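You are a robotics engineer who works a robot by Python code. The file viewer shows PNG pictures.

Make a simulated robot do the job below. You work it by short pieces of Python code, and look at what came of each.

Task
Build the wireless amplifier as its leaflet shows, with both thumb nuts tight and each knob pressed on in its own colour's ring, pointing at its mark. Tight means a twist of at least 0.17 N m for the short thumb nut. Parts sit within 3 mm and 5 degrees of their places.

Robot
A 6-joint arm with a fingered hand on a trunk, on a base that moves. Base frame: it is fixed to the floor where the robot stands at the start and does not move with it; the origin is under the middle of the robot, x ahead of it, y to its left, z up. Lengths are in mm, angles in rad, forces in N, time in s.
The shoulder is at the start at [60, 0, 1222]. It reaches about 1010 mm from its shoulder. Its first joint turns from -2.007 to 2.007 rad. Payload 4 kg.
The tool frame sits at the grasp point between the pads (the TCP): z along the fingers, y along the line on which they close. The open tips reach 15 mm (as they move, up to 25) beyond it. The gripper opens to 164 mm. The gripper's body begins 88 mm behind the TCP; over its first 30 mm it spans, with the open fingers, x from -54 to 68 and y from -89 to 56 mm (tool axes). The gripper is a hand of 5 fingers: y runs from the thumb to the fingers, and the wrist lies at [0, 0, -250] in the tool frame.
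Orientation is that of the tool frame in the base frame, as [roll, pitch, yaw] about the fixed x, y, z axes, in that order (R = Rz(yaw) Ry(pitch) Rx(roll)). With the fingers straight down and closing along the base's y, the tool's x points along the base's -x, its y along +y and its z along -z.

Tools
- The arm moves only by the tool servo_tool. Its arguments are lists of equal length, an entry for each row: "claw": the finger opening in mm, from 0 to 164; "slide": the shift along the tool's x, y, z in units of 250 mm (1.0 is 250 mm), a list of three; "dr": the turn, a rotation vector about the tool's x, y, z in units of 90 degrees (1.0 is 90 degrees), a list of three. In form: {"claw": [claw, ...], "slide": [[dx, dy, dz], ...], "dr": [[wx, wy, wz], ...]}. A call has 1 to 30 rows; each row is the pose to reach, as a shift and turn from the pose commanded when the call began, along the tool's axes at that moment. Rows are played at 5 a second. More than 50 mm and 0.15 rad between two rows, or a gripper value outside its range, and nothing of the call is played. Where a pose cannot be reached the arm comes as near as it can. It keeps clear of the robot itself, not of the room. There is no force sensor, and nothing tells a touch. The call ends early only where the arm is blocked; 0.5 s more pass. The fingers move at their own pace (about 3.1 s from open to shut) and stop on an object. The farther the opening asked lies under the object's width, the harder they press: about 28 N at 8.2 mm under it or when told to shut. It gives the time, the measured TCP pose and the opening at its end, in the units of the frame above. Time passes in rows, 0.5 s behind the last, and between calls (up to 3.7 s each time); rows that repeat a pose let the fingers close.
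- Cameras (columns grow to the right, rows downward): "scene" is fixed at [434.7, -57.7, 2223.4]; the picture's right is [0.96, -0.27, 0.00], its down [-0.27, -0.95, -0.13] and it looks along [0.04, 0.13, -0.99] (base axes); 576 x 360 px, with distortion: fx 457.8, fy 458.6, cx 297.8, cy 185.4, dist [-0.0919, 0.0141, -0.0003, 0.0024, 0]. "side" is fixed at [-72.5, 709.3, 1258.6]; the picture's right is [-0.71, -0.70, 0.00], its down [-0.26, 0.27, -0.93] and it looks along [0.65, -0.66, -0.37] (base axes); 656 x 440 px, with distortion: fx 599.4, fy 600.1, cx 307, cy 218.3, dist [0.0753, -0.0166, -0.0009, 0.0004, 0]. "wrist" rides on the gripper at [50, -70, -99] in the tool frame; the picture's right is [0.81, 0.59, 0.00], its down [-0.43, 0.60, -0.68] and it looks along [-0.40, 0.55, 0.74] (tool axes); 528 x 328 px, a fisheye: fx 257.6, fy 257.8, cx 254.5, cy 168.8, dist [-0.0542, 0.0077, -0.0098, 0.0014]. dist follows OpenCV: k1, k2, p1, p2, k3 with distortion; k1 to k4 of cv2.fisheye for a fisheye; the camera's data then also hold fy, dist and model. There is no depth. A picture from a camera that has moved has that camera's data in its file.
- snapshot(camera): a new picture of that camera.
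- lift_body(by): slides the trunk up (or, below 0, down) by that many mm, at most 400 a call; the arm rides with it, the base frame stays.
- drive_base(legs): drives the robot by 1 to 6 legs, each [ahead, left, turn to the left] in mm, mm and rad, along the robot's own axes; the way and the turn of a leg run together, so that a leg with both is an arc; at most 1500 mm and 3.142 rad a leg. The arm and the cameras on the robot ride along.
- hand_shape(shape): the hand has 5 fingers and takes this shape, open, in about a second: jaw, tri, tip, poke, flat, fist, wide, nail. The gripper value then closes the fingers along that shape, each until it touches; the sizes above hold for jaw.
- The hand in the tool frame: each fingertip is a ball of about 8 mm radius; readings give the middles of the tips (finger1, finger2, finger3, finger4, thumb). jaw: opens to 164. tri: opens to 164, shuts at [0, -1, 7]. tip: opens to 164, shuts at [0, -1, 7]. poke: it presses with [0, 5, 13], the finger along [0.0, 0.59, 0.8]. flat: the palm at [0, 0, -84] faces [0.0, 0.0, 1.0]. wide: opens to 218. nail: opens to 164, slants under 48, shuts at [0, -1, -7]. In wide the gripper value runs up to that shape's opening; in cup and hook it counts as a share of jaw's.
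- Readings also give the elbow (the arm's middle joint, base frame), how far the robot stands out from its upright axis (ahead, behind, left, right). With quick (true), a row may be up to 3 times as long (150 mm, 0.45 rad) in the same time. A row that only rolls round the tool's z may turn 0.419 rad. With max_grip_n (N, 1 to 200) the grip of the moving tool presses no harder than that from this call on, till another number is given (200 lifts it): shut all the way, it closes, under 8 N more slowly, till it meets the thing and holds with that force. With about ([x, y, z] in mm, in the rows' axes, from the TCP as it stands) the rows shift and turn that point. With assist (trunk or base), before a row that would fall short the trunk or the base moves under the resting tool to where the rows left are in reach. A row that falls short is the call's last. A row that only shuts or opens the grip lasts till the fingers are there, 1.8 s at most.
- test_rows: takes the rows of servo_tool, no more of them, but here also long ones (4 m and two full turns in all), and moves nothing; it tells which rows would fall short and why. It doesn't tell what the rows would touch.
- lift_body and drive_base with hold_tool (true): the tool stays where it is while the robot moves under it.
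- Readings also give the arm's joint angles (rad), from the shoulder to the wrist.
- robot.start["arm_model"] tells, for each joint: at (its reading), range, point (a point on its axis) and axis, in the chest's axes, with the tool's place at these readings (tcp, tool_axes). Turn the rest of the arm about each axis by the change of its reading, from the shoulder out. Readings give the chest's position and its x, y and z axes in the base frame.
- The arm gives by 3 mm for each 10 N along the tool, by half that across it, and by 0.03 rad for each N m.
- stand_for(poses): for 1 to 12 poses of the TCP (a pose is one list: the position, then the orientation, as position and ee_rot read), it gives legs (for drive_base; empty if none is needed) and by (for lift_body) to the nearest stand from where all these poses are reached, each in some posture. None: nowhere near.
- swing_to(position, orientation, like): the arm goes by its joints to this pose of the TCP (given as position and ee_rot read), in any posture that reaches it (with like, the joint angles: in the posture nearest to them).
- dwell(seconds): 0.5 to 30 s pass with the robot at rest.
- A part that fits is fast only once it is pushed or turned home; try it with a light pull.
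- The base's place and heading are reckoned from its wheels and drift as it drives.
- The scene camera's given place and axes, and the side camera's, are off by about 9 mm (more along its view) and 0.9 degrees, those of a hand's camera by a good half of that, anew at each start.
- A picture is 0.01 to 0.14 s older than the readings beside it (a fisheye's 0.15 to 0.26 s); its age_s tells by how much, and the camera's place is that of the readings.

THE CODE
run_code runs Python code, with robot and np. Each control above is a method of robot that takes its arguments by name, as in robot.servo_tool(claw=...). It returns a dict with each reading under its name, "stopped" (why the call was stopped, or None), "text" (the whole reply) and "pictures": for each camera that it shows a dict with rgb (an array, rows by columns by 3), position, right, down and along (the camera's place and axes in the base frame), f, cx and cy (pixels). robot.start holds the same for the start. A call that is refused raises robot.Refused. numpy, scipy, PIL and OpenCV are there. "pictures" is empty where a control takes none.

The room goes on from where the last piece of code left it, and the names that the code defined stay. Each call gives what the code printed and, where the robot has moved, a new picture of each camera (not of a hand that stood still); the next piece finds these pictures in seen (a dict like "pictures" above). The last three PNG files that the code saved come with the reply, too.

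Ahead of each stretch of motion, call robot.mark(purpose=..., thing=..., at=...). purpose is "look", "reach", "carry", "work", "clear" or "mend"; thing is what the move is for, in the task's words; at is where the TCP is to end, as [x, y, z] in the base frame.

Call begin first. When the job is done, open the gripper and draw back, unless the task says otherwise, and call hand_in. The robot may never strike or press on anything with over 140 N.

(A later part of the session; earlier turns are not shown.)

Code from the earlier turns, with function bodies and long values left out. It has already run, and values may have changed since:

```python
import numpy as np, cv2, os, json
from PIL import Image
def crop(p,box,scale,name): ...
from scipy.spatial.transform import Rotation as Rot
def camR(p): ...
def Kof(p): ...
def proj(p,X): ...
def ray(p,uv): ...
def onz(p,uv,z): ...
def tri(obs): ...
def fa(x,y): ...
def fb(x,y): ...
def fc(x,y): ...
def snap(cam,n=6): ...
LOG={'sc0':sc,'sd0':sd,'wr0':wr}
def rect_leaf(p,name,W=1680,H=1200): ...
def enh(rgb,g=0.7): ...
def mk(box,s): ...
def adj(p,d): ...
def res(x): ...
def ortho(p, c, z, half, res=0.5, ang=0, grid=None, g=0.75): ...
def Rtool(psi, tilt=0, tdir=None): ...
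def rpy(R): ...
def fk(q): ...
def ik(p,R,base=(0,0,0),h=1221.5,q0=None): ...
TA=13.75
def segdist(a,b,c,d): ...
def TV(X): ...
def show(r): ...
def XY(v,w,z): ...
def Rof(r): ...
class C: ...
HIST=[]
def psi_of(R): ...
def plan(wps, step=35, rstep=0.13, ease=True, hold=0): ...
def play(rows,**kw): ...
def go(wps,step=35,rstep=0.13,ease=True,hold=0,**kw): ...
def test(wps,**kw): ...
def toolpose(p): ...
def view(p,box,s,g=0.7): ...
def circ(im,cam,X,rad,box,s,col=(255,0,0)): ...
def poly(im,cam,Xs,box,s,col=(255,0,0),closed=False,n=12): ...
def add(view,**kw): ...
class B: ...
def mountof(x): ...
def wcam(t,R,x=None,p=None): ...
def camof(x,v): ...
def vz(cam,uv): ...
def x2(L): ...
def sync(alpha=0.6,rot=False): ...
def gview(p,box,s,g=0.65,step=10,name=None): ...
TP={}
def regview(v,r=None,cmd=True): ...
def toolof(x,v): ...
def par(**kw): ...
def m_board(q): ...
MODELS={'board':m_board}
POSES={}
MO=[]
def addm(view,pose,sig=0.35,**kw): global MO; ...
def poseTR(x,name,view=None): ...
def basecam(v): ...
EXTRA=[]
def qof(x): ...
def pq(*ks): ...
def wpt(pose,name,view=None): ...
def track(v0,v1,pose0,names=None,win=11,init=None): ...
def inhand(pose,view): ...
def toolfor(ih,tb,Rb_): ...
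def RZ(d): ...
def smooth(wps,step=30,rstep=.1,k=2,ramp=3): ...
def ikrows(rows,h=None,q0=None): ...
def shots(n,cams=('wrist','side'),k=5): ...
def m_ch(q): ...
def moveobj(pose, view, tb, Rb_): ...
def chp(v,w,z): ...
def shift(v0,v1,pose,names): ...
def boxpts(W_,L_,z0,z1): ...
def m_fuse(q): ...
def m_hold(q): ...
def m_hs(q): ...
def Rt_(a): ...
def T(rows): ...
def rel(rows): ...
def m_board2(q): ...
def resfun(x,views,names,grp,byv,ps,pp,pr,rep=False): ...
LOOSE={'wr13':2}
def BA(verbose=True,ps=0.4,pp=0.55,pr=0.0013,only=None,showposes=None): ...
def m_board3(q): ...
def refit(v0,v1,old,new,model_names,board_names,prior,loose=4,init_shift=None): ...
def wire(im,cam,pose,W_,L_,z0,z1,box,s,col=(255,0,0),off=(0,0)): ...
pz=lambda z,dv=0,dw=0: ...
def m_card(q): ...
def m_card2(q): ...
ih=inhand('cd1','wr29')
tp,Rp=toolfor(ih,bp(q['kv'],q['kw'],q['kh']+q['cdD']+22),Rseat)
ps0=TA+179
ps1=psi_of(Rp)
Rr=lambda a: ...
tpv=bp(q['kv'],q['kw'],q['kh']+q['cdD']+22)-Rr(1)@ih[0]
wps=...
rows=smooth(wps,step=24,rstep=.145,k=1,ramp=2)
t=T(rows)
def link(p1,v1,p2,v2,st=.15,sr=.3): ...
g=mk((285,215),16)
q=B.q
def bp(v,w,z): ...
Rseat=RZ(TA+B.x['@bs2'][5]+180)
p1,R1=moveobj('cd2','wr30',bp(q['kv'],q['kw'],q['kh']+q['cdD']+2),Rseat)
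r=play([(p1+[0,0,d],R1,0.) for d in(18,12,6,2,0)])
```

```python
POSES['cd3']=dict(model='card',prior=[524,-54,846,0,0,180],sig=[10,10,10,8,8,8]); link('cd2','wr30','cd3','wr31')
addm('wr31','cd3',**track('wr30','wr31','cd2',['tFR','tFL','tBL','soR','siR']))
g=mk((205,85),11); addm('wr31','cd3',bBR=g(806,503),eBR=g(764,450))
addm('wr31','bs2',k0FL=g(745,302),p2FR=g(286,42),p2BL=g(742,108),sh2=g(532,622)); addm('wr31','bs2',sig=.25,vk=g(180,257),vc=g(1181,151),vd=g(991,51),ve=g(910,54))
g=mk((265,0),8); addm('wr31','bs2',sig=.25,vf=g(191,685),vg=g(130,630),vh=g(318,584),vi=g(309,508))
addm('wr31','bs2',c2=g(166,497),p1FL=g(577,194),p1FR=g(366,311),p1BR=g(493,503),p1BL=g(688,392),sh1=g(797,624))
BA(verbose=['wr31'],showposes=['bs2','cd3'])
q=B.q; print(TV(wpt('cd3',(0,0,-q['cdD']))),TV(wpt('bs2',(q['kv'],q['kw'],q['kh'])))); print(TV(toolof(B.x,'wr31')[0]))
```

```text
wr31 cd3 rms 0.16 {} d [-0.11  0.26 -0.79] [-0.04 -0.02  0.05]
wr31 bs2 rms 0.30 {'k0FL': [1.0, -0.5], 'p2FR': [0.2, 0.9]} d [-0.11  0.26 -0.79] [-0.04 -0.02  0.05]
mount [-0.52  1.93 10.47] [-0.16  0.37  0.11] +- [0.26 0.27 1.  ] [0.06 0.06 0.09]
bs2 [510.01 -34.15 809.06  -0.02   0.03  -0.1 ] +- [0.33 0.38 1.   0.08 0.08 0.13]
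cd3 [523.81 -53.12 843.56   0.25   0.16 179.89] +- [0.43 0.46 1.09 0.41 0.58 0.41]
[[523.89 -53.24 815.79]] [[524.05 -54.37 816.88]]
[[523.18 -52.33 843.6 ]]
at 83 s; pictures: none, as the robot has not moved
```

```python
import inspect
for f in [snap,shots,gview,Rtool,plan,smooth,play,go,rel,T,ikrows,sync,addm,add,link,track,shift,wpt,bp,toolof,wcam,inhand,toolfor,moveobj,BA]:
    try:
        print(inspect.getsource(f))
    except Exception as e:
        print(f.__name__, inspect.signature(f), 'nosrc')
print(TV(C.p), psi_of(C.R), C.w)
print(MODELS.keys()); print({k:np.round(v,2) for k,v in POSES.items()} if isinstance(POSES,dict) else POSES)
```

```text
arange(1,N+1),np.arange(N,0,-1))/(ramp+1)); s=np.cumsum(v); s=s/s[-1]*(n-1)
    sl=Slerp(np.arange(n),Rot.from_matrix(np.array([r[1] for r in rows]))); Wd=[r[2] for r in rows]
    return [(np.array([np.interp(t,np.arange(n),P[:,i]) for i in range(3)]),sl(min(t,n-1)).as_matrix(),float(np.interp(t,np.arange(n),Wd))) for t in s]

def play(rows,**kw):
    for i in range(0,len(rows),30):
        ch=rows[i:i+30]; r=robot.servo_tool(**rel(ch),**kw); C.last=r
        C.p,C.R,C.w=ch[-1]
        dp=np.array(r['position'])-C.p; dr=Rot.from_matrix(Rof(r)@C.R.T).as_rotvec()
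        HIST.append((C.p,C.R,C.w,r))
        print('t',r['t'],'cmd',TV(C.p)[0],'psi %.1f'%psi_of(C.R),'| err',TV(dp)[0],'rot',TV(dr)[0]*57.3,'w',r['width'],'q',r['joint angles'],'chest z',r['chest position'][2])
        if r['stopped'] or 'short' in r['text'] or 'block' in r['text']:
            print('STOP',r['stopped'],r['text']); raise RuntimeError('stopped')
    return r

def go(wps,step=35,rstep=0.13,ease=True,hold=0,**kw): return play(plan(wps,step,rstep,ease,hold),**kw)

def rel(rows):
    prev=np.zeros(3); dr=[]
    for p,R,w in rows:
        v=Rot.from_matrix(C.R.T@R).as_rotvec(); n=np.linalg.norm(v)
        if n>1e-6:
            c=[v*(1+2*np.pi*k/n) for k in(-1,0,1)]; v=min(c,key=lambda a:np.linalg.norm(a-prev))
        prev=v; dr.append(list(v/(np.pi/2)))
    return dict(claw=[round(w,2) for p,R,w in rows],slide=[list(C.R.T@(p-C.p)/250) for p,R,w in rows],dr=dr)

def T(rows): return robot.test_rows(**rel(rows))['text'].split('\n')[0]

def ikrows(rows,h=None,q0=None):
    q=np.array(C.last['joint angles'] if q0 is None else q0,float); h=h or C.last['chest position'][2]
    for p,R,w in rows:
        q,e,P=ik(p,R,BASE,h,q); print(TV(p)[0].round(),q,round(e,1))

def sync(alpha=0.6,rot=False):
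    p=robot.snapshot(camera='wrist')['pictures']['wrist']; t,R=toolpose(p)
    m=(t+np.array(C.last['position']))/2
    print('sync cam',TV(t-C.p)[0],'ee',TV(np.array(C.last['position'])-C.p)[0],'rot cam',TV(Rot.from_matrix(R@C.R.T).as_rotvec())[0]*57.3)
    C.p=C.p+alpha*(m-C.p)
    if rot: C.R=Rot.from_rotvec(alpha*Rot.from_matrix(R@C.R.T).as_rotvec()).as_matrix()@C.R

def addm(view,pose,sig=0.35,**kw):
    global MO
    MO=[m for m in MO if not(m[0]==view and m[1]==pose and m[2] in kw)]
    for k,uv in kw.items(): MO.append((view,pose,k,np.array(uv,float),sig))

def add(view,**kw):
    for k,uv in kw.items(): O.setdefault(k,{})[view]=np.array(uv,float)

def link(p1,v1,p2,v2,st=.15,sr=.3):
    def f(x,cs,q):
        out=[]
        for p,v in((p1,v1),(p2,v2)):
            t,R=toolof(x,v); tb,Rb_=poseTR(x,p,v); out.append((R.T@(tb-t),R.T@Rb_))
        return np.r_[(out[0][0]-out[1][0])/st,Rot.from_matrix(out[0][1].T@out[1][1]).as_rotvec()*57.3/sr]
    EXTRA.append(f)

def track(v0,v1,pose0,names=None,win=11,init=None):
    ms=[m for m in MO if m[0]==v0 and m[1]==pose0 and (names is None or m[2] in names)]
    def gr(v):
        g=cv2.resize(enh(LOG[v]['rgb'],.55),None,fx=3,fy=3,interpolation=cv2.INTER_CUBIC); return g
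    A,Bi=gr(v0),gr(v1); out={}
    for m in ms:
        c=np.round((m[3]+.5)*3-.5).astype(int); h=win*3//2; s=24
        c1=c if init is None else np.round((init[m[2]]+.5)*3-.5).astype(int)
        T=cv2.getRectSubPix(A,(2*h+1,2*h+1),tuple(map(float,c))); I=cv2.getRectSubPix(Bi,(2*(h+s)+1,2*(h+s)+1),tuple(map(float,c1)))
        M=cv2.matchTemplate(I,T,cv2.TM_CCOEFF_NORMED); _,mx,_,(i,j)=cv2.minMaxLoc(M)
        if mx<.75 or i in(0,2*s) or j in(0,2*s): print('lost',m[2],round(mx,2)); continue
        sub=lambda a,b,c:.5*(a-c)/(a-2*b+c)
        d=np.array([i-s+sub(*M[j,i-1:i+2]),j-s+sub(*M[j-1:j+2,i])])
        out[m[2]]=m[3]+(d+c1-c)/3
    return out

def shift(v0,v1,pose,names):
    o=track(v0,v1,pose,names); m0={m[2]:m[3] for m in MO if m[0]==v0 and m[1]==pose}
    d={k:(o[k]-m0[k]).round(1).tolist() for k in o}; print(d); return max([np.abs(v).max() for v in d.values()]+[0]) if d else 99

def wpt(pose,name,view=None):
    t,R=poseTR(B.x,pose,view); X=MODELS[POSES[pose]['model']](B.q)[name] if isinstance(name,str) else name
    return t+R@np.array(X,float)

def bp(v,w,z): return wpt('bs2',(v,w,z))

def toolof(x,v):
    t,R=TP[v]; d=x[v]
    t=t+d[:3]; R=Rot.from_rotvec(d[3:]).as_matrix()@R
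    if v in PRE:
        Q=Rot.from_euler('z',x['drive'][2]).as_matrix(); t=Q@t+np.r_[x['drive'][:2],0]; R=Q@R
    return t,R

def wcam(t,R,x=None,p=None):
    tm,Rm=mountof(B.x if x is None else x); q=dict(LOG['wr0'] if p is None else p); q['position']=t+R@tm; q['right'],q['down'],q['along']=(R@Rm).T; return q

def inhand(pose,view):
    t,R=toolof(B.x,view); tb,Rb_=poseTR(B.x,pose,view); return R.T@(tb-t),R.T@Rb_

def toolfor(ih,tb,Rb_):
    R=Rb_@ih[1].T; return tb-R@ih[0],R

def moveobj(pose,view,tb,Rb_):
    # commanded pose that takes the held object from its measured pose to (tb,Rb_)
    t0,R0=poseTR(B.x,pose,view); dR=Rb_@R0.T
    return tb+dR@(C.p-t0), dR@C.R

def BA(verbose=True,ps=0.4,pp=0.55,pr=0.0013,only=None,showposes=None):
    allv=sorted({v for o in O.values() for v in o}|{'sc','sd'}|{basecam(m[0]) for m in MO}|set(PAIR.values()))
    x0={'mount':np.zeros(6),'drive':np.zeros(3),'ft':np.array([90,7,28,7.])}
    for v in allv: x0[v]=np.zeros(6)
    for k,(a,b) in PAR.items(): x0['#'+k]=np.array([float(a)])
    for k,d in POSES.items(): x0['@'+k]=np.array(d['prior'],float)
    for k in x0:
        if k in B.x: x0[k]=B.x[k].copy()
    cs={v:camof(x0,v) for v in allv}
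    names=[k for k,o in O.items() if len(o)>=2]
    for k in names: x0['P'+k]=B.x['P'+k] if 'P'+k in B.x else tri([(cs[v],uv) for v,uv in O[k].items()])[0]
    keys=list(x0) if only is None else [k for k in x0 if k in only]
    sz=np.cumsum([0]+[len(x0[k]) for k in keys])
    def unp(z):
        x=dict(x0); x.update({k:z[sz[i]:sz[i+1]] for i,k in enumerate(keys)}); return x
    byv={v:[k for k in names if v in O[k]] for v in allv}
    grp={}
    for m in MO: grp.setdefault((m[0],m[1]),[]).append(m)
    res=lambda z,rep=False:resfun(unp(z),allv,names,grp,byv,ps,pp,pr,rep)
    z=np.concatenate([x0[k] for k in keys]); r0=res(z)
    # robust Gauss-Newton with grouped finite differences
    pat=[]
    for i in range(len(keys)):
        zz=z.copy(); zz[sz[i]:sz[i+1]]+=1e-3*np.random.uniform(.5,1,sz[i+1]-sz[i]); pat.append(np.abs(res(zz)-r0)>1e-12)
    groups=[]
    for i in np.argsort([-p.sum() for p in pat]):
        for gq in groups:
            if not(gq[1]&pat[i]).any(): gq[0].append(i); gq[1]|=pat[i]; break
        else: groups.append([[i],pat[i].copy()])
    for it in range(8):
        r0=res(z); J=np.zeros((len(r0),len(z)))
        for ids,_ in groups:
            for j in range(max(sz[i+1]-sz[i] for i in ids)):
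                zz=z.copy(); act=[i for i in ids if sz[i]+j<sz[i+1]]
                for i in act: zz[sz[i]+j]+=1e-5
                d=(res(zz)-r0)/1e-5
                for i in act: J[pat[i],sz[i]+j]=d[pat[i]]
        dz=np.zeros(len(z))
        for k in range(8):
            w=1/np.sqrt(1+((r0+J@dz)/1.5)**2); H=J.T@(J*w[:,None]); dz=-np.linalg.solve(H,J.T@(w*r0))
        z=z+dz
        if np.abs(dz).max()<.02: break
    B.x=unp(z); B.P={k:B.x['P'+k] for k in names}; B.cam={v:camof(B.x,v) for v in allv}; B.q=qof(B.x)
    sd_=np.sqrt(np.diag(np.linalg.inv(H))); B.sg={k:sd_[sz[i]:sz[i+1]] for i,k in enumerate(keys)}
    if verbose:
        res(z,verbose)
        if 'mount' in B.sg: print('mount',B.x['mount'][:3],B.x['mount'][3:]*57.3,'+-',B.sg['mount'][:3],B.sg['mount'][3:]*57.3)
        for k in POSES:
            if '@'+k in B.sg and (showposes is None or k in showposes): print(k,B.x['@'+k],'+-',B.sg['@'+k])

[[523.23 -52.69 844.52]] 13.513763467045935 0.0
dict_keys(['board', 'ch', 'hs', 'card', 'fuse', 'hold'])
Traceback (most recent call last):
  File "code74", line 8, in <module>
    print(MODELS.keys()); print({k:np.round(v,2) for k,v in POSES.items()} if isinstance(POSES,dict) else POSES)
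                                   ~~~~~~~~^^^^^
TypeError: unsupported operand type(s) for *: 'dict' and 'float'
at 83 s; pictures: none, as the robot has not moved
```

```python
for k in ['card','fuse','hold']:
    print(k,{a:np.round(b,2).tolist() for a,b in MODELS[k](B.q).items()})
print([ (m[1],m[2],m[3].round(1).tolist()) for m in MO if m[0]=='wr31'])
```

```text
card {'tFL': [-0.86, 17.1, 0.0], 'bFL': [-0.86, 17.1, -21.37], 'tFR': [-0.86, -17.1, 0.0], 'bFR': [-0.86, -17.1, -21.37], 'tBL': [0.86, 17.1, 0.0], 'bBL': [0.86, 17.1, -21.37], 'tBR': [0.86, -17.1, 0.0], 'bBR': [0.86, -17.1, -21.37], 'soL': [3.85, 7.7, -3.34], 'siL': [0.86, 7.7, -3.34], 'sbL': [3.85, 7.7, -16.71], 'eBL': [0.68, 15.16, -27.76], 'eFL': [-0.68, 15.16, -27.76], 'soR': [3.85, -11.88, -3.34], 'siR': [0.86, -11.88, -3.34], 'sbR': [3.85, -11.88, -16.71], 'eBR': [0.68, -15.16, -27.76], 'eFR': [-0.68, -15.16, -27.76], 'eL': [0.0, 15.16, -27.76], 'eR': [0.0, -15.16, -27.76]}
fuse {'tFL': [-2.37, 9.31, 0.0], 'bFL': [-2.37, 9.31, -12.57], 'tFR': [-2.37, -9.31, 0.0], 'bFR': [-2.37, -9.31, -12.57], 'tBL': [2.37, 9.31, 0.0], 'bBL': [2.37, 9.31, -12.57], 'tBR': [2.37, -9.31, 0.0], 'bBR': [2.37, -9.31, -12.57]}
hold {'tFL': [-21.8, 75.07, 0.0], 'bFL': [-21.8, 75.07, -2.0], 'tFR': [-21.8, -75.07, 0.0], 'bFR': [-21.8, -75.07, -2.0], 'tBL': [21.8, 75.07, 0.0], 'bBL': [21.8, 75.07, -2.0], 'tBR': [21.8, -75.07, 0.0], 'bBR': [21.8, -75.07, -2.0]}
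[('cd3', 'tFR', [284.0, 159.4]), ('cd3', 'tFL', [226.5, 190.7]), ('cd3', 'tBL', [224.7, 188.5]), ('cd3', 'soR', [268.5, 153.8]), ('cd3', 'siR', [271.8, 157.5]), ('cd3', 'bBR', [277.8, 130.3]), ('cd3', 'eBR', [274.0, 125.5]), ('bs2', 'k0FL', [272.3, 112.0]), ('bs2', 'p2FR', [230.5, 88.4]), ('bs2', 'p2BL', [272.0, 94.4]), ('bs2', 'sh2', [252.9, 141.1]), ('bs2', 'vk', [220.9, 107.9]), ('bs2', 'vc', [311.9, 98.3]), ('bs2', 'vd', [294.6, 89.2]), ('bs2', 've', [287.3, 89.5]), ('bs2', 'vf', [288.4, 85.2]), ('bs2', 'vg', [280.8, 78.3]), ('bs2', 'vh', [304.3, 72.6]), ('bs2', 'vi', [303.2, 63.1]), ('bs2', 'c2', [285.3, 61.7]), ('bs2', 'p1FL', [336.7, 23.8]), ('bs2', 'p1FR', [310.3, 38.4]), ('bs2', 'p1BR', [326.2, 62.4]), ('bs2', 'p1BL', [350.6, 48.6]), ('bs2', 'sh1', [364.2, 77.6])]
at 83 s; pictures: none, as the robot has not moved
```

```python
box=(200,80,320,210); s=7
im=gview(LOG['wr31'],box,s,.6)
cam=B.cam['wr31']
M=MODELS['board'](B.q); print([k for k in M])
Image.fromarray(im).save('a.png')
print(B.x['@cd3'],B.x['@bs2'])
print({k:np.round(v,2).tolist() for k,v in M.items() if k.startswith('k')})
Image.fromarray(view(LOG['sd31'],(0,0,656,440),2,.8)).save('b.png') if 'sd31' in LOG else None
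```

```text
['FL', 'FR', 'BL', 'BR', 'holeL', 'holeR', 'pinL', 'pinR', 'sh1', 'c1', 'p1FL', 'p1FR', 'p1BL', 'p1BR', 'sh2', 'c2', 'p2FL', 'p2FR', 'p2BL', 'p2BR', 'sh3', 'c3', 'p3FL', 'p3FR', 'p3BL', 'p3BR', 'kFL', 'fFL', 'kFR', 'fFR', 'kBL', 'fBL', 'kBR', 'fBR', 'chFL', 'k0FL', 'f0FL', 'chFR', 'k0FR', 'f0FR', 'chBL', 'k0BL', 'f0BL', 'chBR', 'k0BR', 'f0BR', 'va', 'vb', 'vc', 'vd', 've', 'vf', 'vg', 'vh', 'vi', 'vj', 'vk', 'vl']
[523.81 -53.12 843.56   0.25   0.16 179.89] [510.01 -34.15 809.06  -0.02   0.03  -0.1 ]
{'kFL': [9.3, -1.05, 7.82], 'kFR': [9.3, -39.34, 7.82], 'kBL': [18.85, -1.05, 7.82], 'kBR': [18.85, -39.34, 7.82], 'k0FL': [9.3, -1.05, 0.0], 'k0FR': [9.3, -39.34, 0.0], 'k0BL': [18.85, -1.05, 0.0], 'k0BR': [18.85, -39.34, 0.0]}
at 83 s; pictures: a.png, b.png
```

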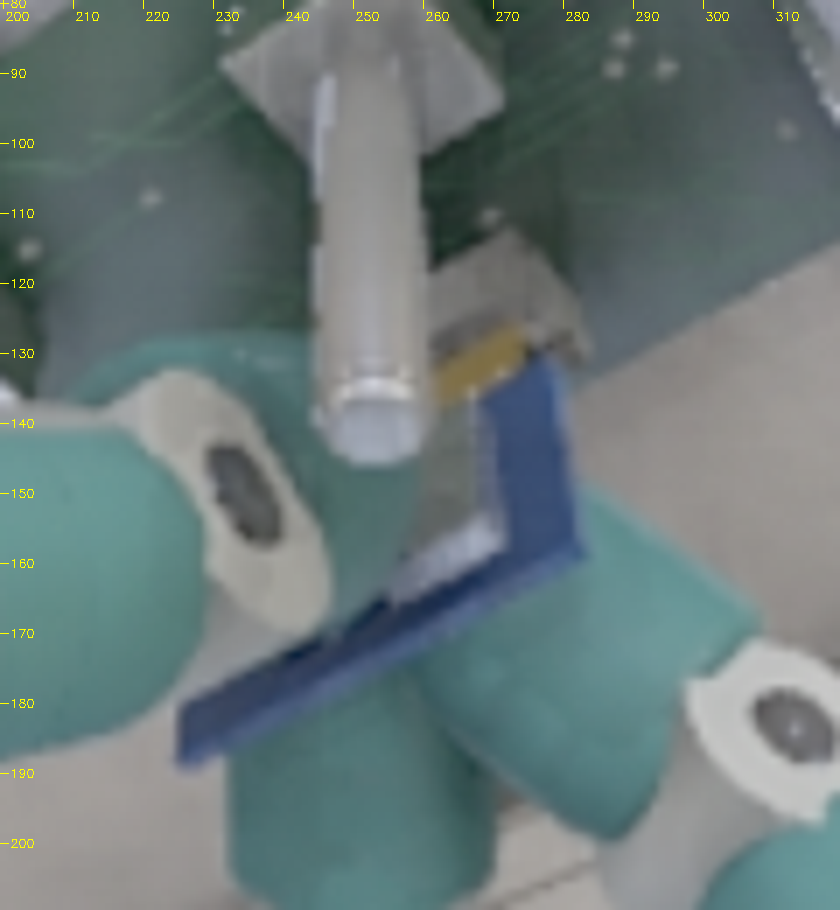

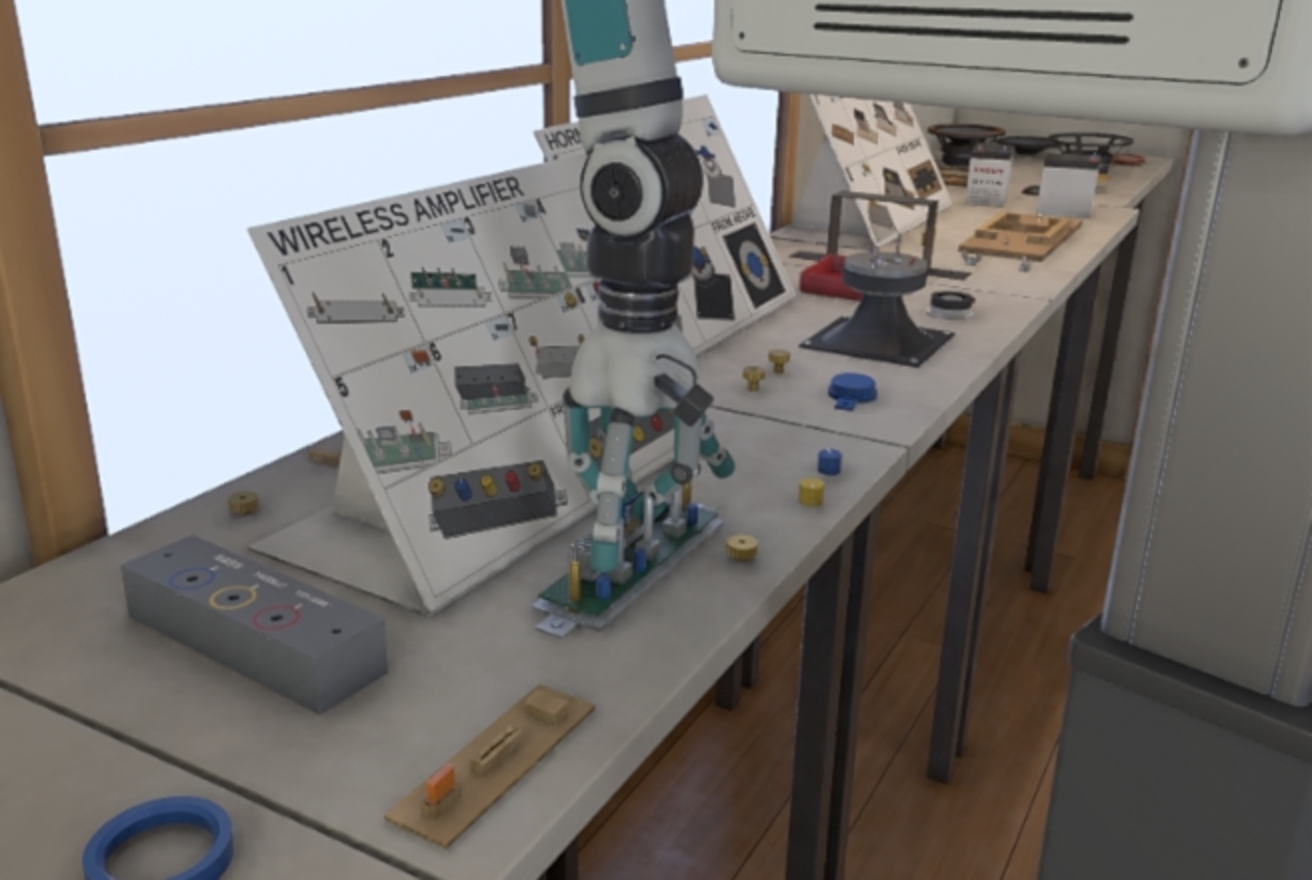

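```python
p0=TV(C.p)[0]
robot.mark(purpose='work',thing='radio card',at=list(XY(p0[0]+.15,p0[1]-1.1,p0[2]-7)))
rows=[(XY(p0[0]+.15,p0[1]-1.0,p0[2]-.5),C.R,0),(XY(p0[0]+.15,p0[1]-1.1,p0[2]-2.5),C.R,0),(XY(p0[0]+.15,p0[1]-1.1,p0[2]-5),C.R,0),(XY(p0[0]+.15,p0[1]-1.1,p0[2]-7),C.R,0)]
play(rows)
shots(32)
a=gview(LOG['wr31'],box,6,.6); b=gview(LOG['wr32'],box,6,.6)
Image.fromarray(np.hstack([a,b])).save('a.png')
shift('wr31','wr32','cd3',None); shift('wr31','wr32','bs2',None)
```

```text
t 84.3 cmd [523.38 -53.79 837.52] psi 13.5 | err [ 0.44 -0.88  4.48] rot [ 0.14  0.12 -0.32] w 10.2 q [-0.25, 1.1, 0.0, 2.251, -0.003, -0.227, 0.019] chest z 1370.0
lost bBR 0.69
lost eBR 0.53
{'tFR': [-1.4, 0.3], 'tFL': [-2.4, -0.5], 'tBL': [-2.2, -0.2], 'soR': [-0.8, 0.6], 'siR': [-1.0, 0.4]}
lost vc 0.74
lost c2 0.5
lost sh1 0.55
{'k0FL': [3.4, 1.8], 'p2FR': [2.6, 1.3], 'p2BL': [4.0, 1.6], 'sh2': [4.1, 4.6], 'vk': [1.7, 1.9], 'vd': [4.1, 1.6], 've': [3.9, 1.5], 'vf': [4.0, 1.5], 'vg': [3.9, 1.1], 'vh': [4.7, 1.0], 'vi': [4.7, 0.9], 'p1FL': [5.9, -0.0], 'p1FR': [5.5, 0.0], 'p1BR': [5.5, 1.0], 'p1BL': [6.2, 0.2]}
at 84 s; pictures: scene, wrist, side, a.png
```

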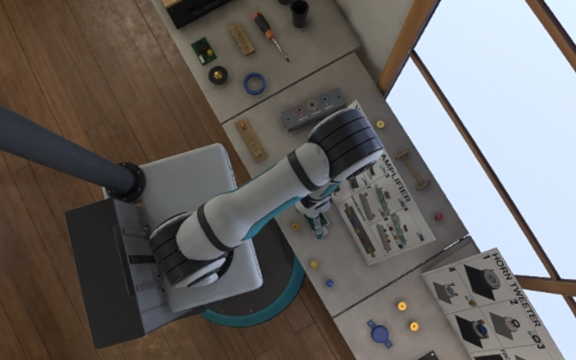

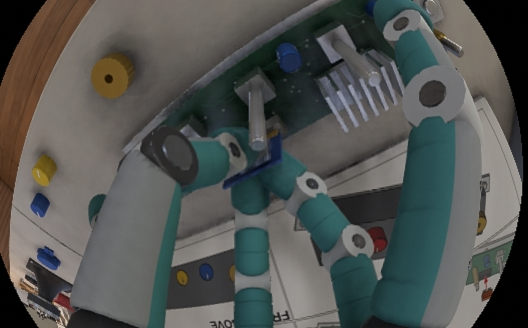

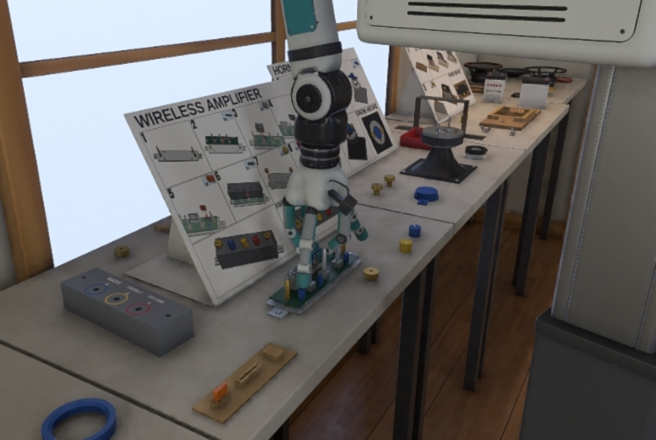

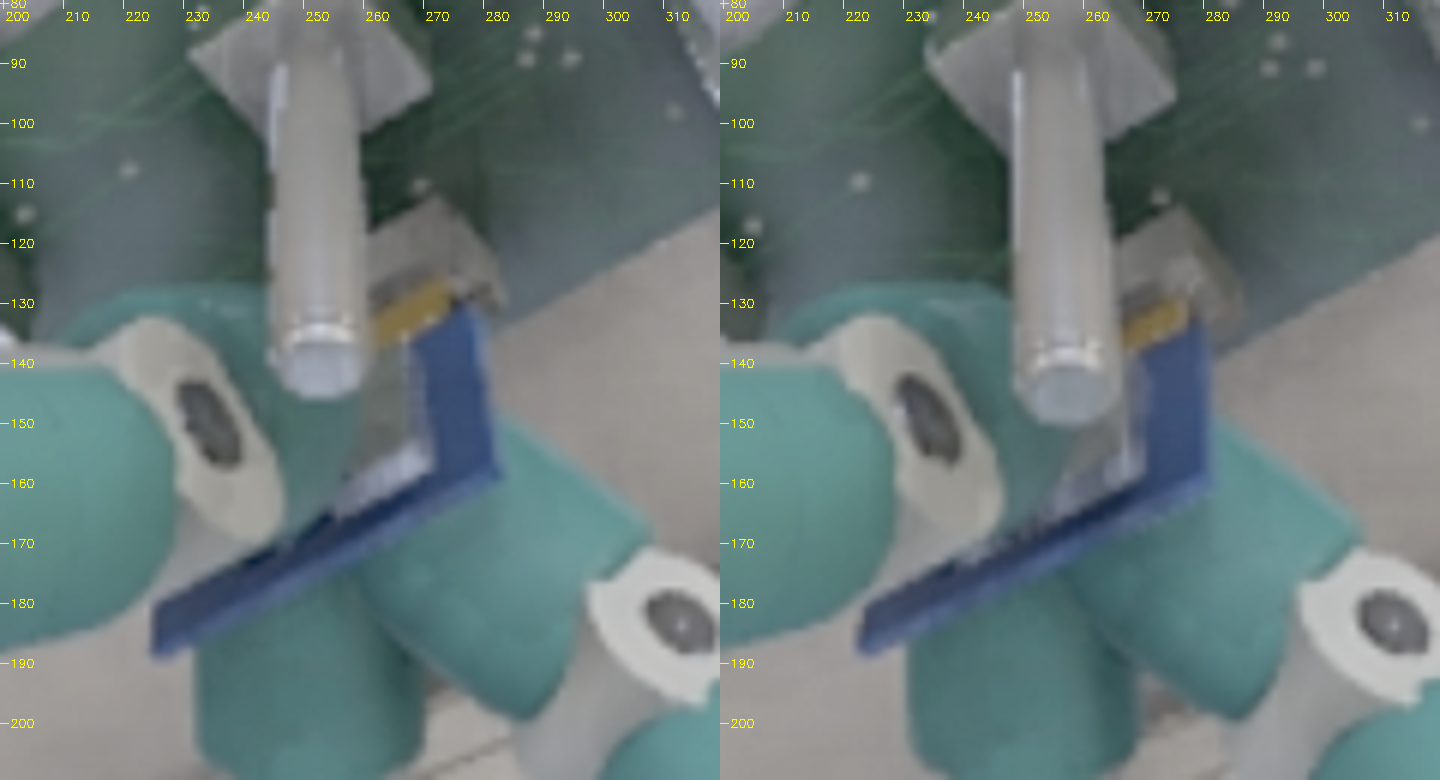

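```python
o=track('wr31','wr32','bs2'); addm('wr32','bs2',0.5,**o)
o=track('wr31','wr32','cd3')
POSES['cd4']=dict(model='card',prior=[524,-54,842,0,0,180],sig=[10,10,10,8,8,8])
addm('wr32','cd4',0.5,**o)
box2=(250,105,300,170)
a=gview(LOG['wr31'],box2,14,.6,5); b=gview(LOG['wr32'],box2,14,.6,5)
Image.fromarray(np.hstack([a,b])).save('a.png')
print(C.last['text'])
Image.fromarray(np.hstack([gview(LOG['sd31'],(260,230,380,330),6,.7),gview(LOG['sd32'],(260,230,380,330),6,.7)])).save('b.png')
```

```text
lost vc 0.74
lost c2 0.5
lost sh1 0.55
lost bBR 0.69
lost eBR 0.53
t: 84.3
position: [521.8, 71.4, 842.0]
ee_rot: [3.122, 0.0, 1.801]
width: 10.2
shape: tri
fingertips: [[88.8, -29.6, 5.0], [3.8, 6.4, 4.7], [-5.1, 6.7, 4.5], [-98.0, -31.8, 1.0], [0.5, -9.6, 3.8]]
joint angles: [-0.25, 1.1, 0.0, 2.251, -0.003, -0.227, 0.019]
elbow: [560.0, 79.7, 1498.0]
joints allow a turn about the tool's z of: [2.967, -2.967]
trunk travel left (down, up): [-898.0, 92.0]
robot x, y, heading: [177.3, -3.3, -0.007]
stands out: [455.0, 327.0, 308.0, 308.0]
chest position: [179.5, 2.3, 1370.0]
chest axes: [[1.0, -0.0026, -0.001], [0.0026, 1.0, -0.0013], [0.001, 0.0013, 1.0]]
at 84 s; pictures: a.png, b.png
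```

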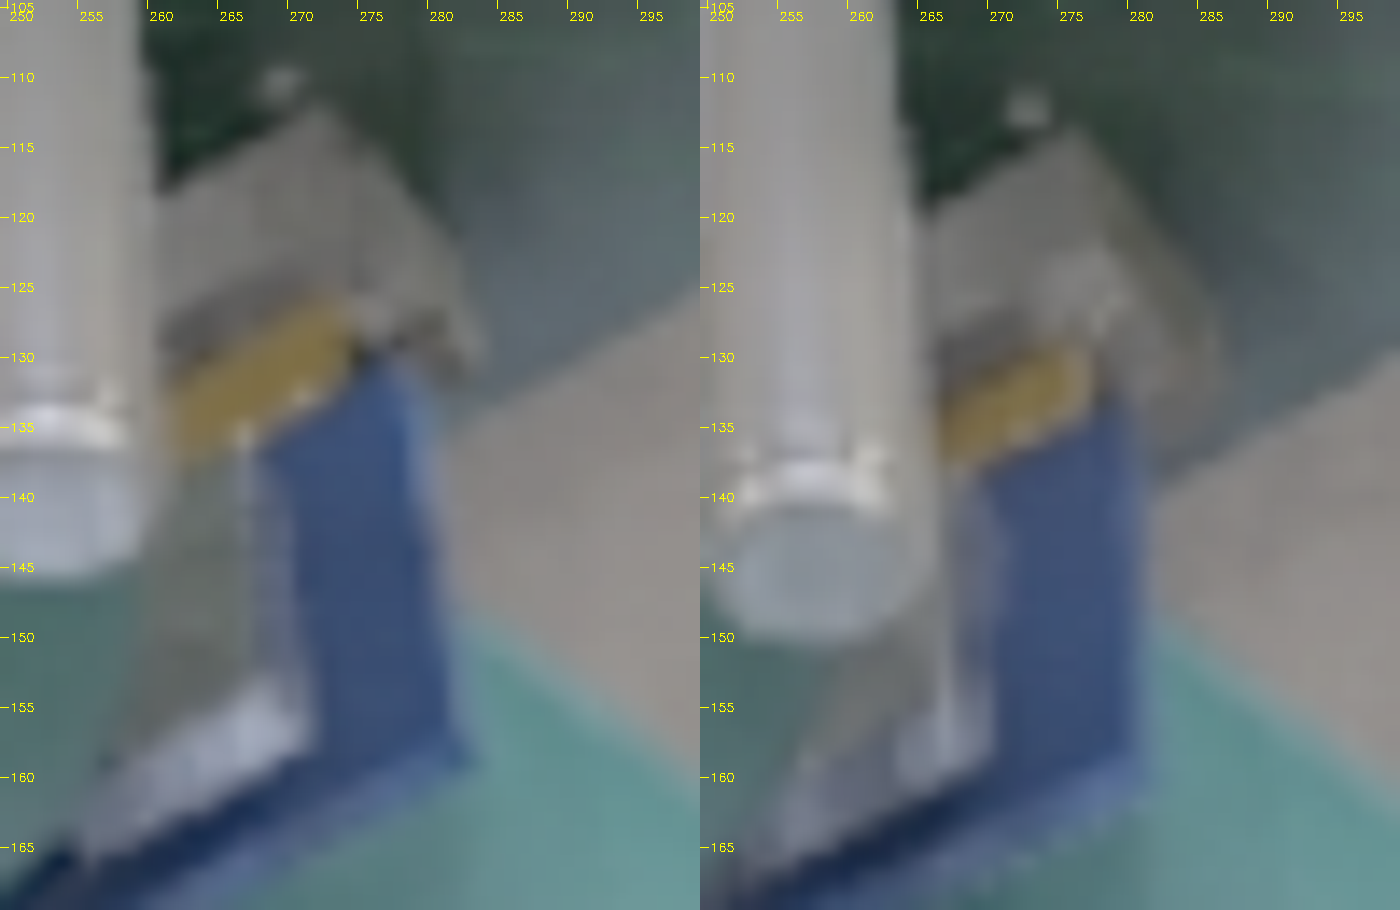

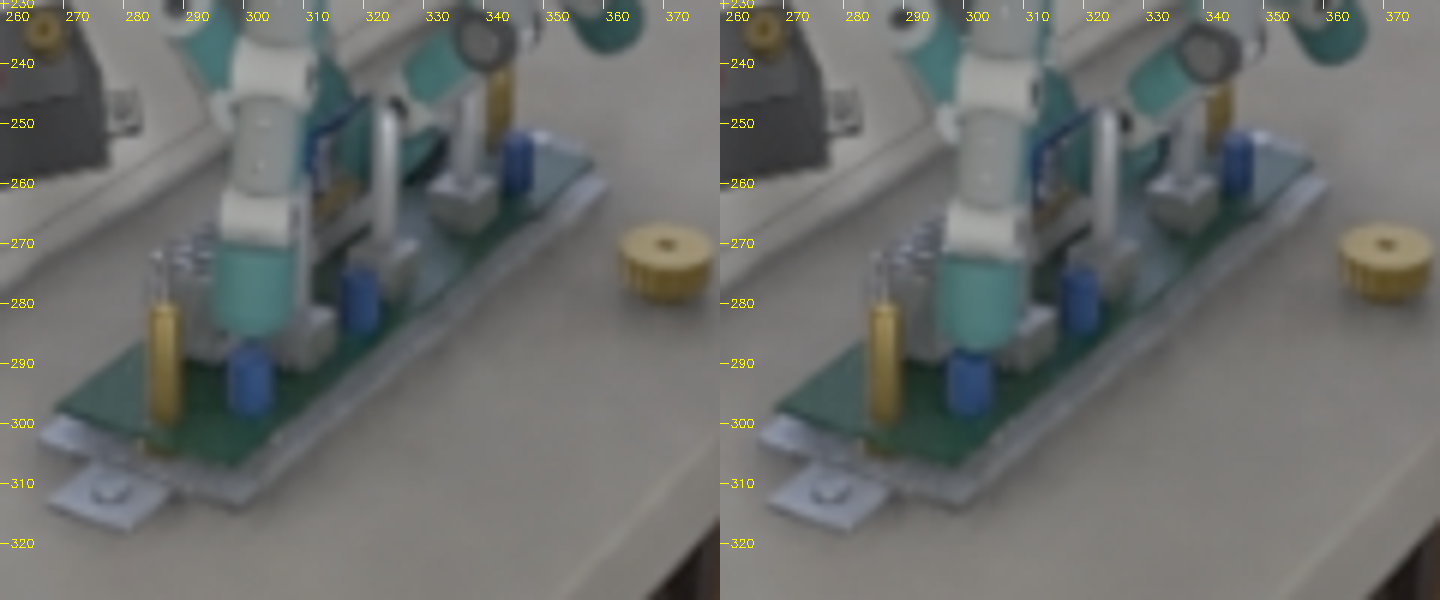

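```python
addm('wr32','cd4',0.6,bBR=(279.6,132.6),tFR=(282.2,160.4))
LOOSE['wr32']=3
BA(verbose=['wr32'],showposes=['cd3','cd4','bs2'])
print('tab',TV(wpt('cd4',(0,0,-27.76))),'sock',TV(bp(14.07,-20.2,7.82)))
t,R=toolof(B.x,'wr32'); print(TV(t))
for f in C.last['fingertips']: print(TV(t+R@np.array(f)))
print('c1',TV(wpt('bs2','c1')))
im=gview(LOG['wr32'],box,8,.6); cam=B.cam['wr32']
wire(im,cam,'cd4',.86,17.1,0,-21.37,box,8); wire(im,cam,'cd4',.68,15.16,-21.37,-27.76,box,8,(255,255,0)); wire(im,cam,'bs2',4.8,19.15,0,7.82,box,8,(0,255,255),off=(14.07,-20.2))
Image.fromarray(im).save('a.png')
```

```text
wr32 bs2 rms 0.30 {'k0FL': [0.8, -0.2], 'p2FR': [-0.1, 0.9], 'p1BL': [0.2, 0.7]} d [ 0.12 -0.57 -1.19] [-0.02  0.04  0.12]
wr32 cd4 rms 0.28 {} d [ 0.12 -0.57 -1.19] [-0.02  0.04  0.12]
mount [-0.52  1.92 10.48] [-0.16  0.37  0.11] +- [0.26 0.27 1.  ] [0.06 0.06 0.09]
bs2 [510.   -34.11 809.09  -0.02   0.03  -0.13] +- [0.33 0.37 1.   0.08 0.08 0.13]
cd3 [523.81 -53.09 843.58   0.23   0.14 179.9 ] +- [0.43 0.46 1.09 0.41 0.58 0.41]
cd4 [522.48 -54.98 840.73  -1.12   5.47 179.42] +- [0.75 0.6  1.35 0.9  1.26 0.77]
tab [[525.13 -54.46 813.1 ]] sock [[524.03 -54.34 816.91]]
[[523.44 -54.16 839.35]]
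[[494.55  34.84 833.74]]
[[529.94 -50.41 834.76]]
[[530.18 -59.31 834.97]]
[[ 490.97 -151.94  837.88]]
[[513.91 -53.6  835.38]]
c1 [[495.3   38.26 823.58]]
at 84 s; pictures: a.png
```

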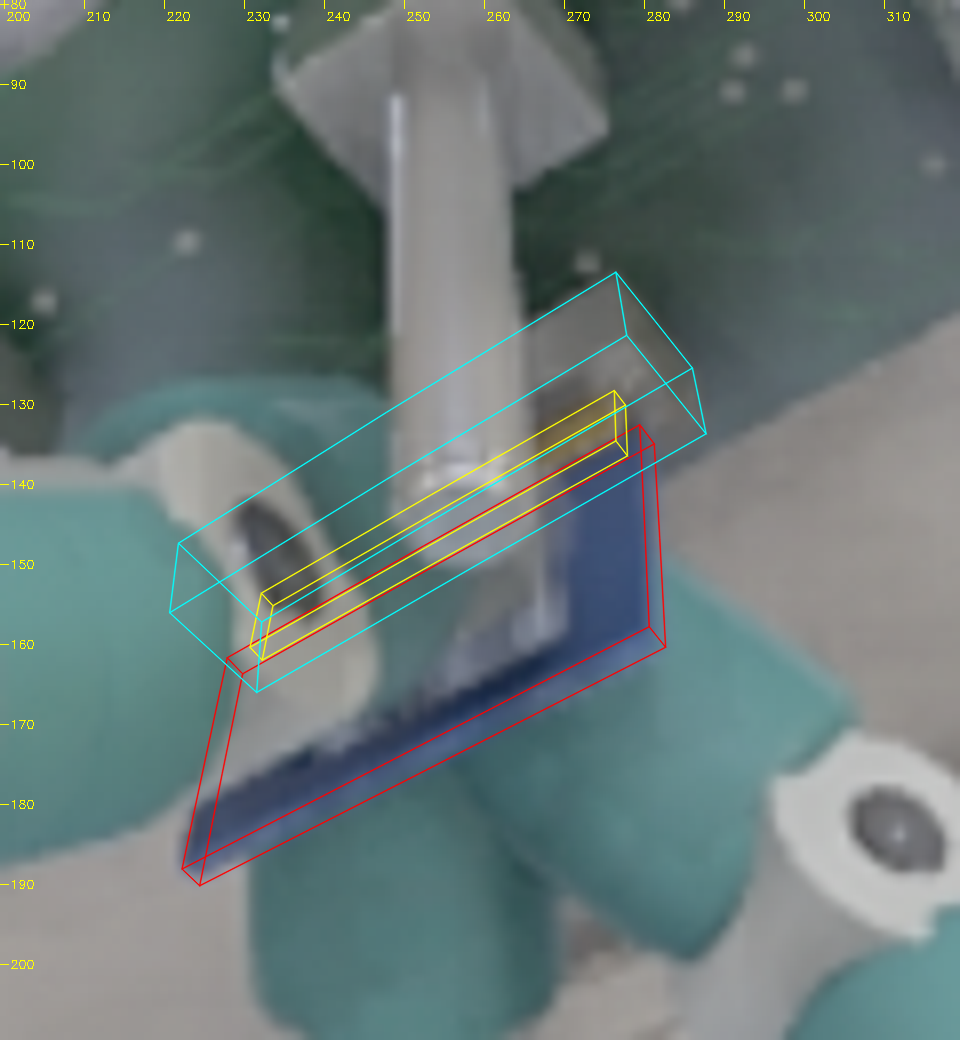

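```python
for h in HIST[-5:]: print(TV(h[0])[0].round(1),h[3]['width'],h[3]['fingertips'])
ims=[]
for v in sorted([k for k in B.cam if k.startswith('wr')],key=lambda k:int(k[2:])):
    cam=B.cam[v]; X=bp(14.07,-20.2,7.82); d=np.linalg.norm(X-cam['position']); u=proj(cam,X)[0]
    if d<230 and 20<u[0]<508 and 20<u[1]<308 and int(v[2:])>=14:
        print(v,round(d),u.round())
        im=ortho(cam if 'rgb' in cam else dict(cam,rgb=LOG[v]['rgb']),bp(14,-35,7.82),X[2],(50,15),0.12,TA,None,.55)
        cv2.putText(im,v,(5,15),0,.6,(255,255,0),1); ims.append(im)
print(len(ims))
while len(ims)%2: ims.append(np.zeros_like(ims[0]))
G=np.vstack([np.hstack(ims[i:i+2]) for i in range(0,len(ims),2)])
Image.fromarray(G).save('a.png')
```

```text
[458.7 222.2 830.3] 11.1 [[102.2, -33.8, -1.9], [6.2, 7.2, 5.4], [-5.4, 6.8, 5.0], [-102.1, -32.9, -0.2], [0.6, -9.3, 3.9]]
[458.9 222.2 862. ] 11.1 [[88.8, -29.6, 5.0], [6.2, 7.2, 5.4], [-5.4, 6.8, 5.0], [-98.0, -31.8, 1.0], [0.6, -9.3, 3.9]]
[524.4 -53.7 865.7] 11.1 [[88.8, -29.6, 5.0], [6.2, 7.2, 5.4], [-5.4, 6.8, 5.0], [-98.0, -31.8, 1.0], [0.6, -9.3, 3.9]]
[523.2 -52.7 844.5] 10.2 [[88.8, -29.6, 5.0], [5.8, 5.8, 5.1], [-5.1, 6.7, 4.5], [-98.0, -31.8, 1.0], [0.5, -9.6, 3.8]]
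[523.4 -53.8 837.5] 10.2 [[88.8, -29.6, 5.0], [3.8, 6.4, 4.7], [-5.1, 6.7, 4.5], [-98.0, -31.8, 1.0], [0.5, -9.6, 3.8]]
wr14 208 [257. 140.]
wr17 167 [332.  63.]
wr18 130 [354.  74.]
wr21 146 [346.  68.]
wr24 128 [358.  79.]
wr30 163 [253. 117.]
wr31 144 [251. 142.]
wr32 139 [253. 145.]
8
at 84 s; pictures: a.png
```

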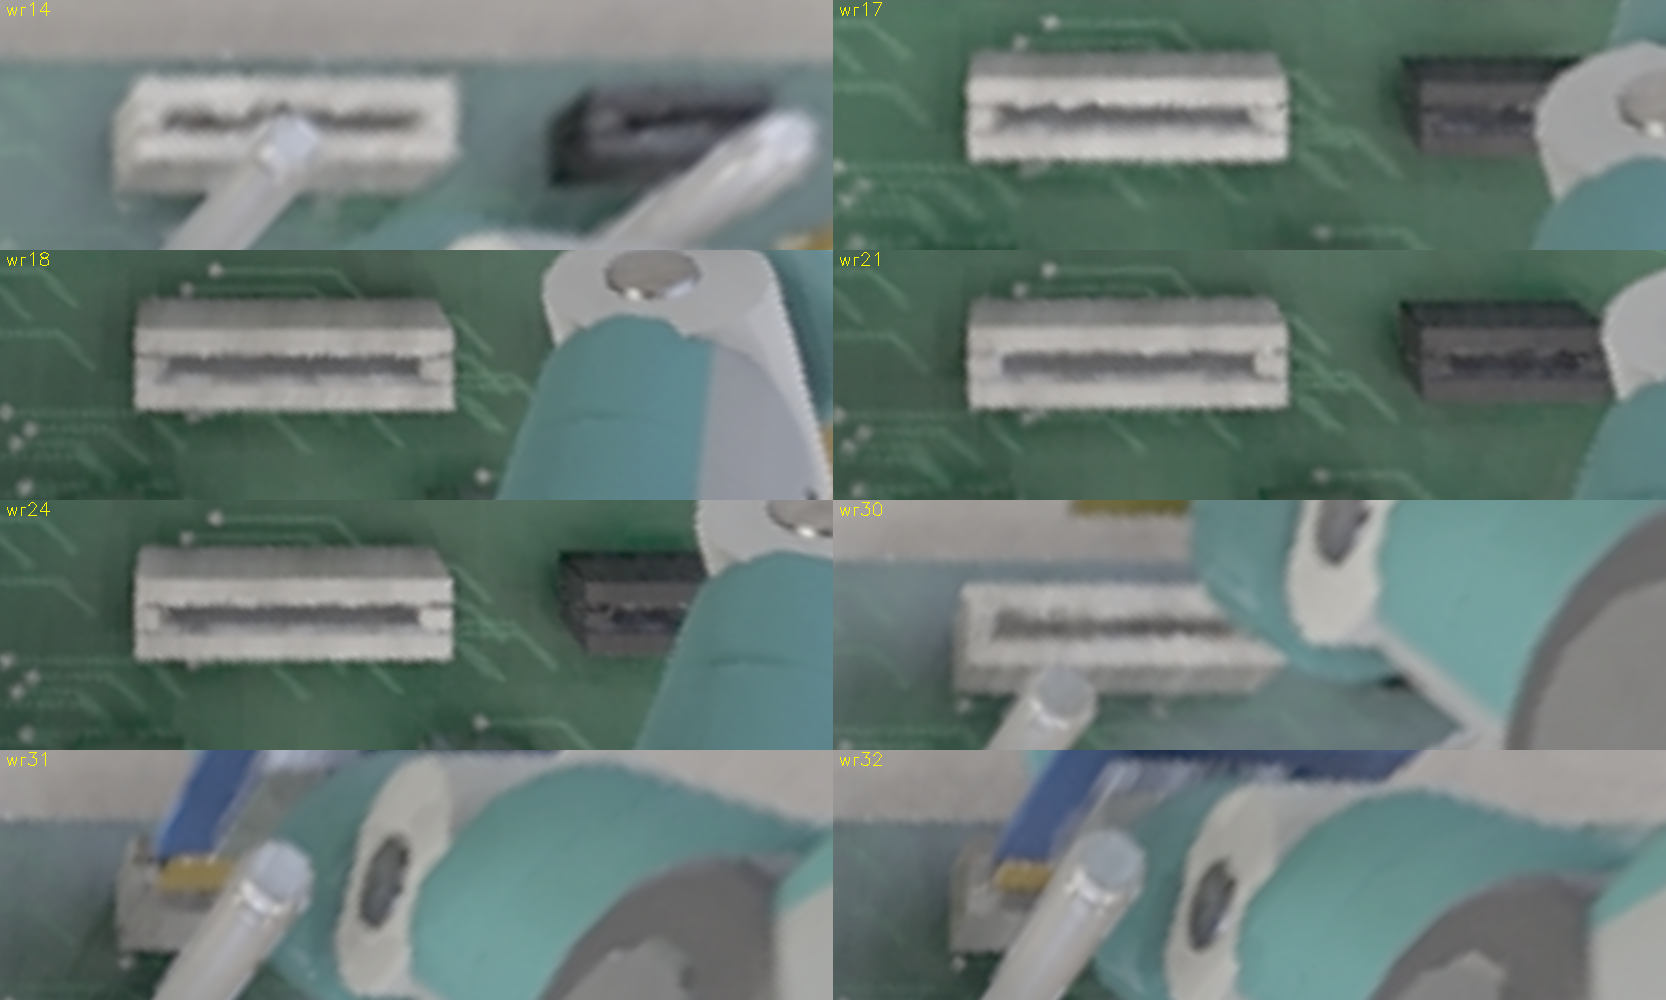

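```python
for v in ['wr30','wr31','wr32']: 
    t,R=toolof(B.x,v); print(v,TV(t),TV(TP[v][0]),TV(B.cam[v]['position']))
ims=[]
for v in ['wr30','wr31','wr32']:
    cam=B.cam[v]; X=bp(14.07,-5,7.82)
    im=ortho(dict(cam,rgb=LOG[v]['rgb']),X,X[2],(12,12),0.05,TA,None,.55)
    for k in range(-10,11,2):
        y=240+int(k/.05); cv2.line(im,(0,y),(12,y),(255,255,0),1); cv2.putText(im,str(-k),(14,y+4),0,.4,(255,255,0),1)
        cv2.line(im,(y,0),(y,12),(255,255,0),1); cv2.putText(im,str(-5-k),(y-8,24),0,.4,(255,255,0),1)
    cv2.line(im,(40,240),(480,240),(255,0,0),1)
    ims.append(im)
Image.fromarray(np.hstack(ims)).save('a.png')
LOG['sd32']=snap('side',12)
b_=(300,235,340,280)
Image.fromarray(np.hstack([gview(LOG['sd31'],b_,16,.6,5),gview(LOG['sd32'],b_,16,.6,5)])).save('b.png')
```

```text
wr30 [[524.51 -54.47 867.94]] [[524.73 -54.79 865.67]] [[457.17  -4.45 956.72]]
wr31 [[523.19 -52.29 843.63]] [[523.23 -52.6  844.39]] [[453.81  -2.15 930.76]]
wr32 [[523.44 -54.16 839.35]] [[523.45 -53.58 840.54]] [[454.16  -4.1  926.6 ]]
at 84 s; pictures: a.png, b.png
```

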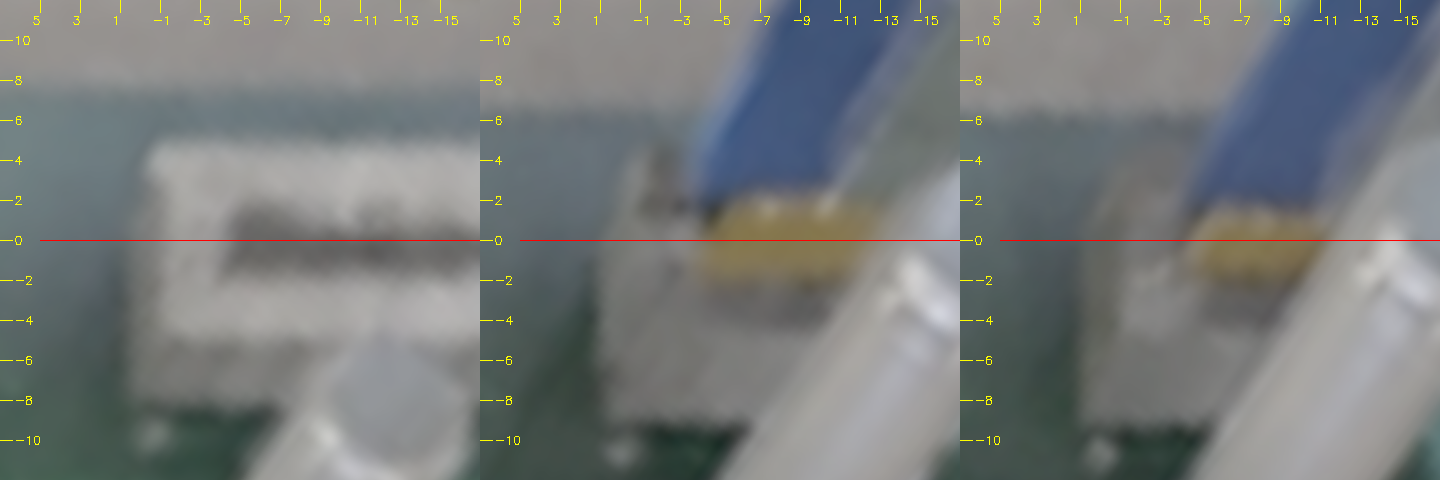

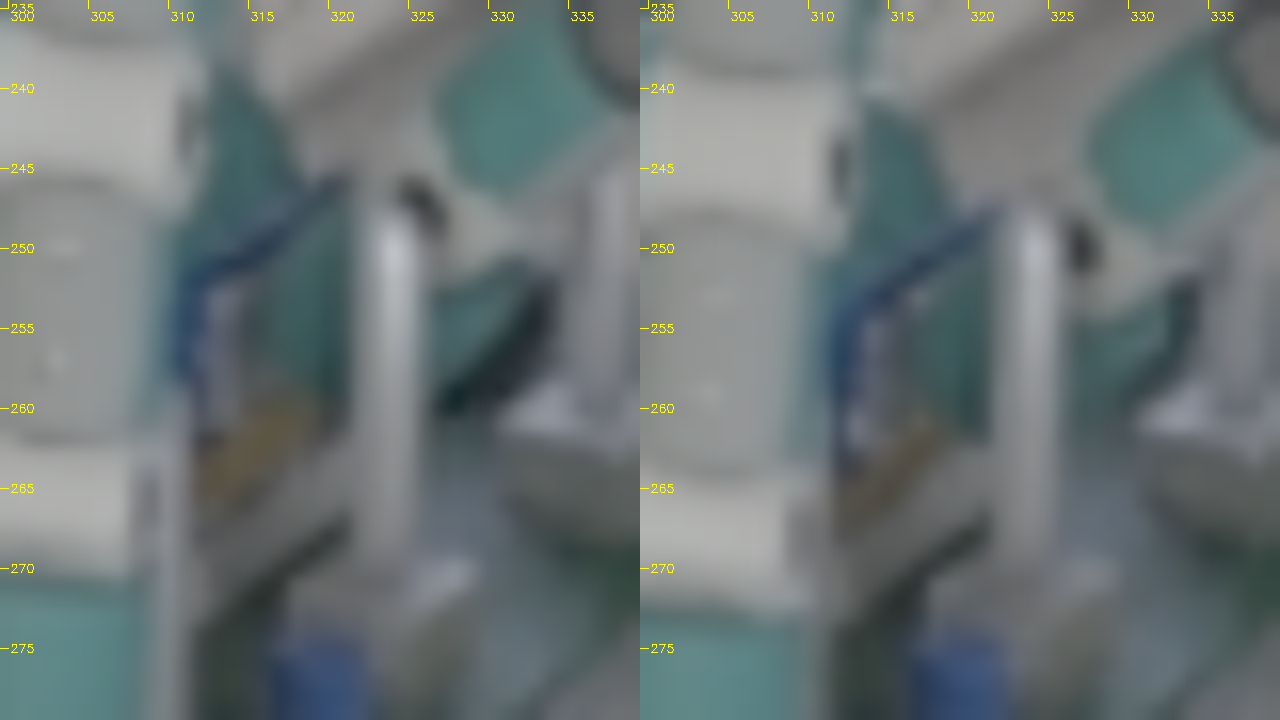

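```python
p0=TV(C.p)[0]
vax=XY(1,0,0)-XY(0,0,0)
R2=Rot.from_rotvec(vax*np.radians(1.8)).as_matrix()@C.R
robot.mark(purpose='work',thing='radio card',at=list(XY(p0[0]+1.4,p0[1],p0[2]-4.5)))
rows=[(XY(p0[0]+1.0,p0[1],p0[2]),R2,0),(XY(p0[0]+1.4,p0[1],p0[2]-1),R2,0),(XY(p0[0]+1.4,p0[1],p0[2]-3),R2,0),(XY(p0[0]+1.4,p0[1],p0[2]-4.5),R2,0)]
play(rows,max_grip_n=26)
shots(33,k=8)
print(C.last['fingertips'])
a=gview(LOG['wr32'],box,6,.6); b=gview(LOG['wr33'],box,6,.6)
Image.fromarray(np.hstack([a,b])).save('a.png')
Image.fromarray(np.hstack([gview(LOG['sd32'],b_,16,.6,5),gview(LOG['sd33'],b_,16,.6,5)])).save('b.png')
```

```text
t 85.4 cmd [524.78 -53.79 833.02] psi 13.5 | err [-0.19  0.16  4.08] rot [-0.23  0.06 -0.32] w 10.7 q [-0.23, 1.112, 0.0, 2.241, -0.115, -0.234, 0.11] chest z 1370.1
[[88.8, -29.6, 5.0], [5.5, 5.3, 4.7], [-6.0, 6.1, 4.0], [-98.0, -31.8, 1.0], [0.1, -8.5, 4.3]]
at 85 s; pictures: scene, wrist, side, a.png, b.png
```

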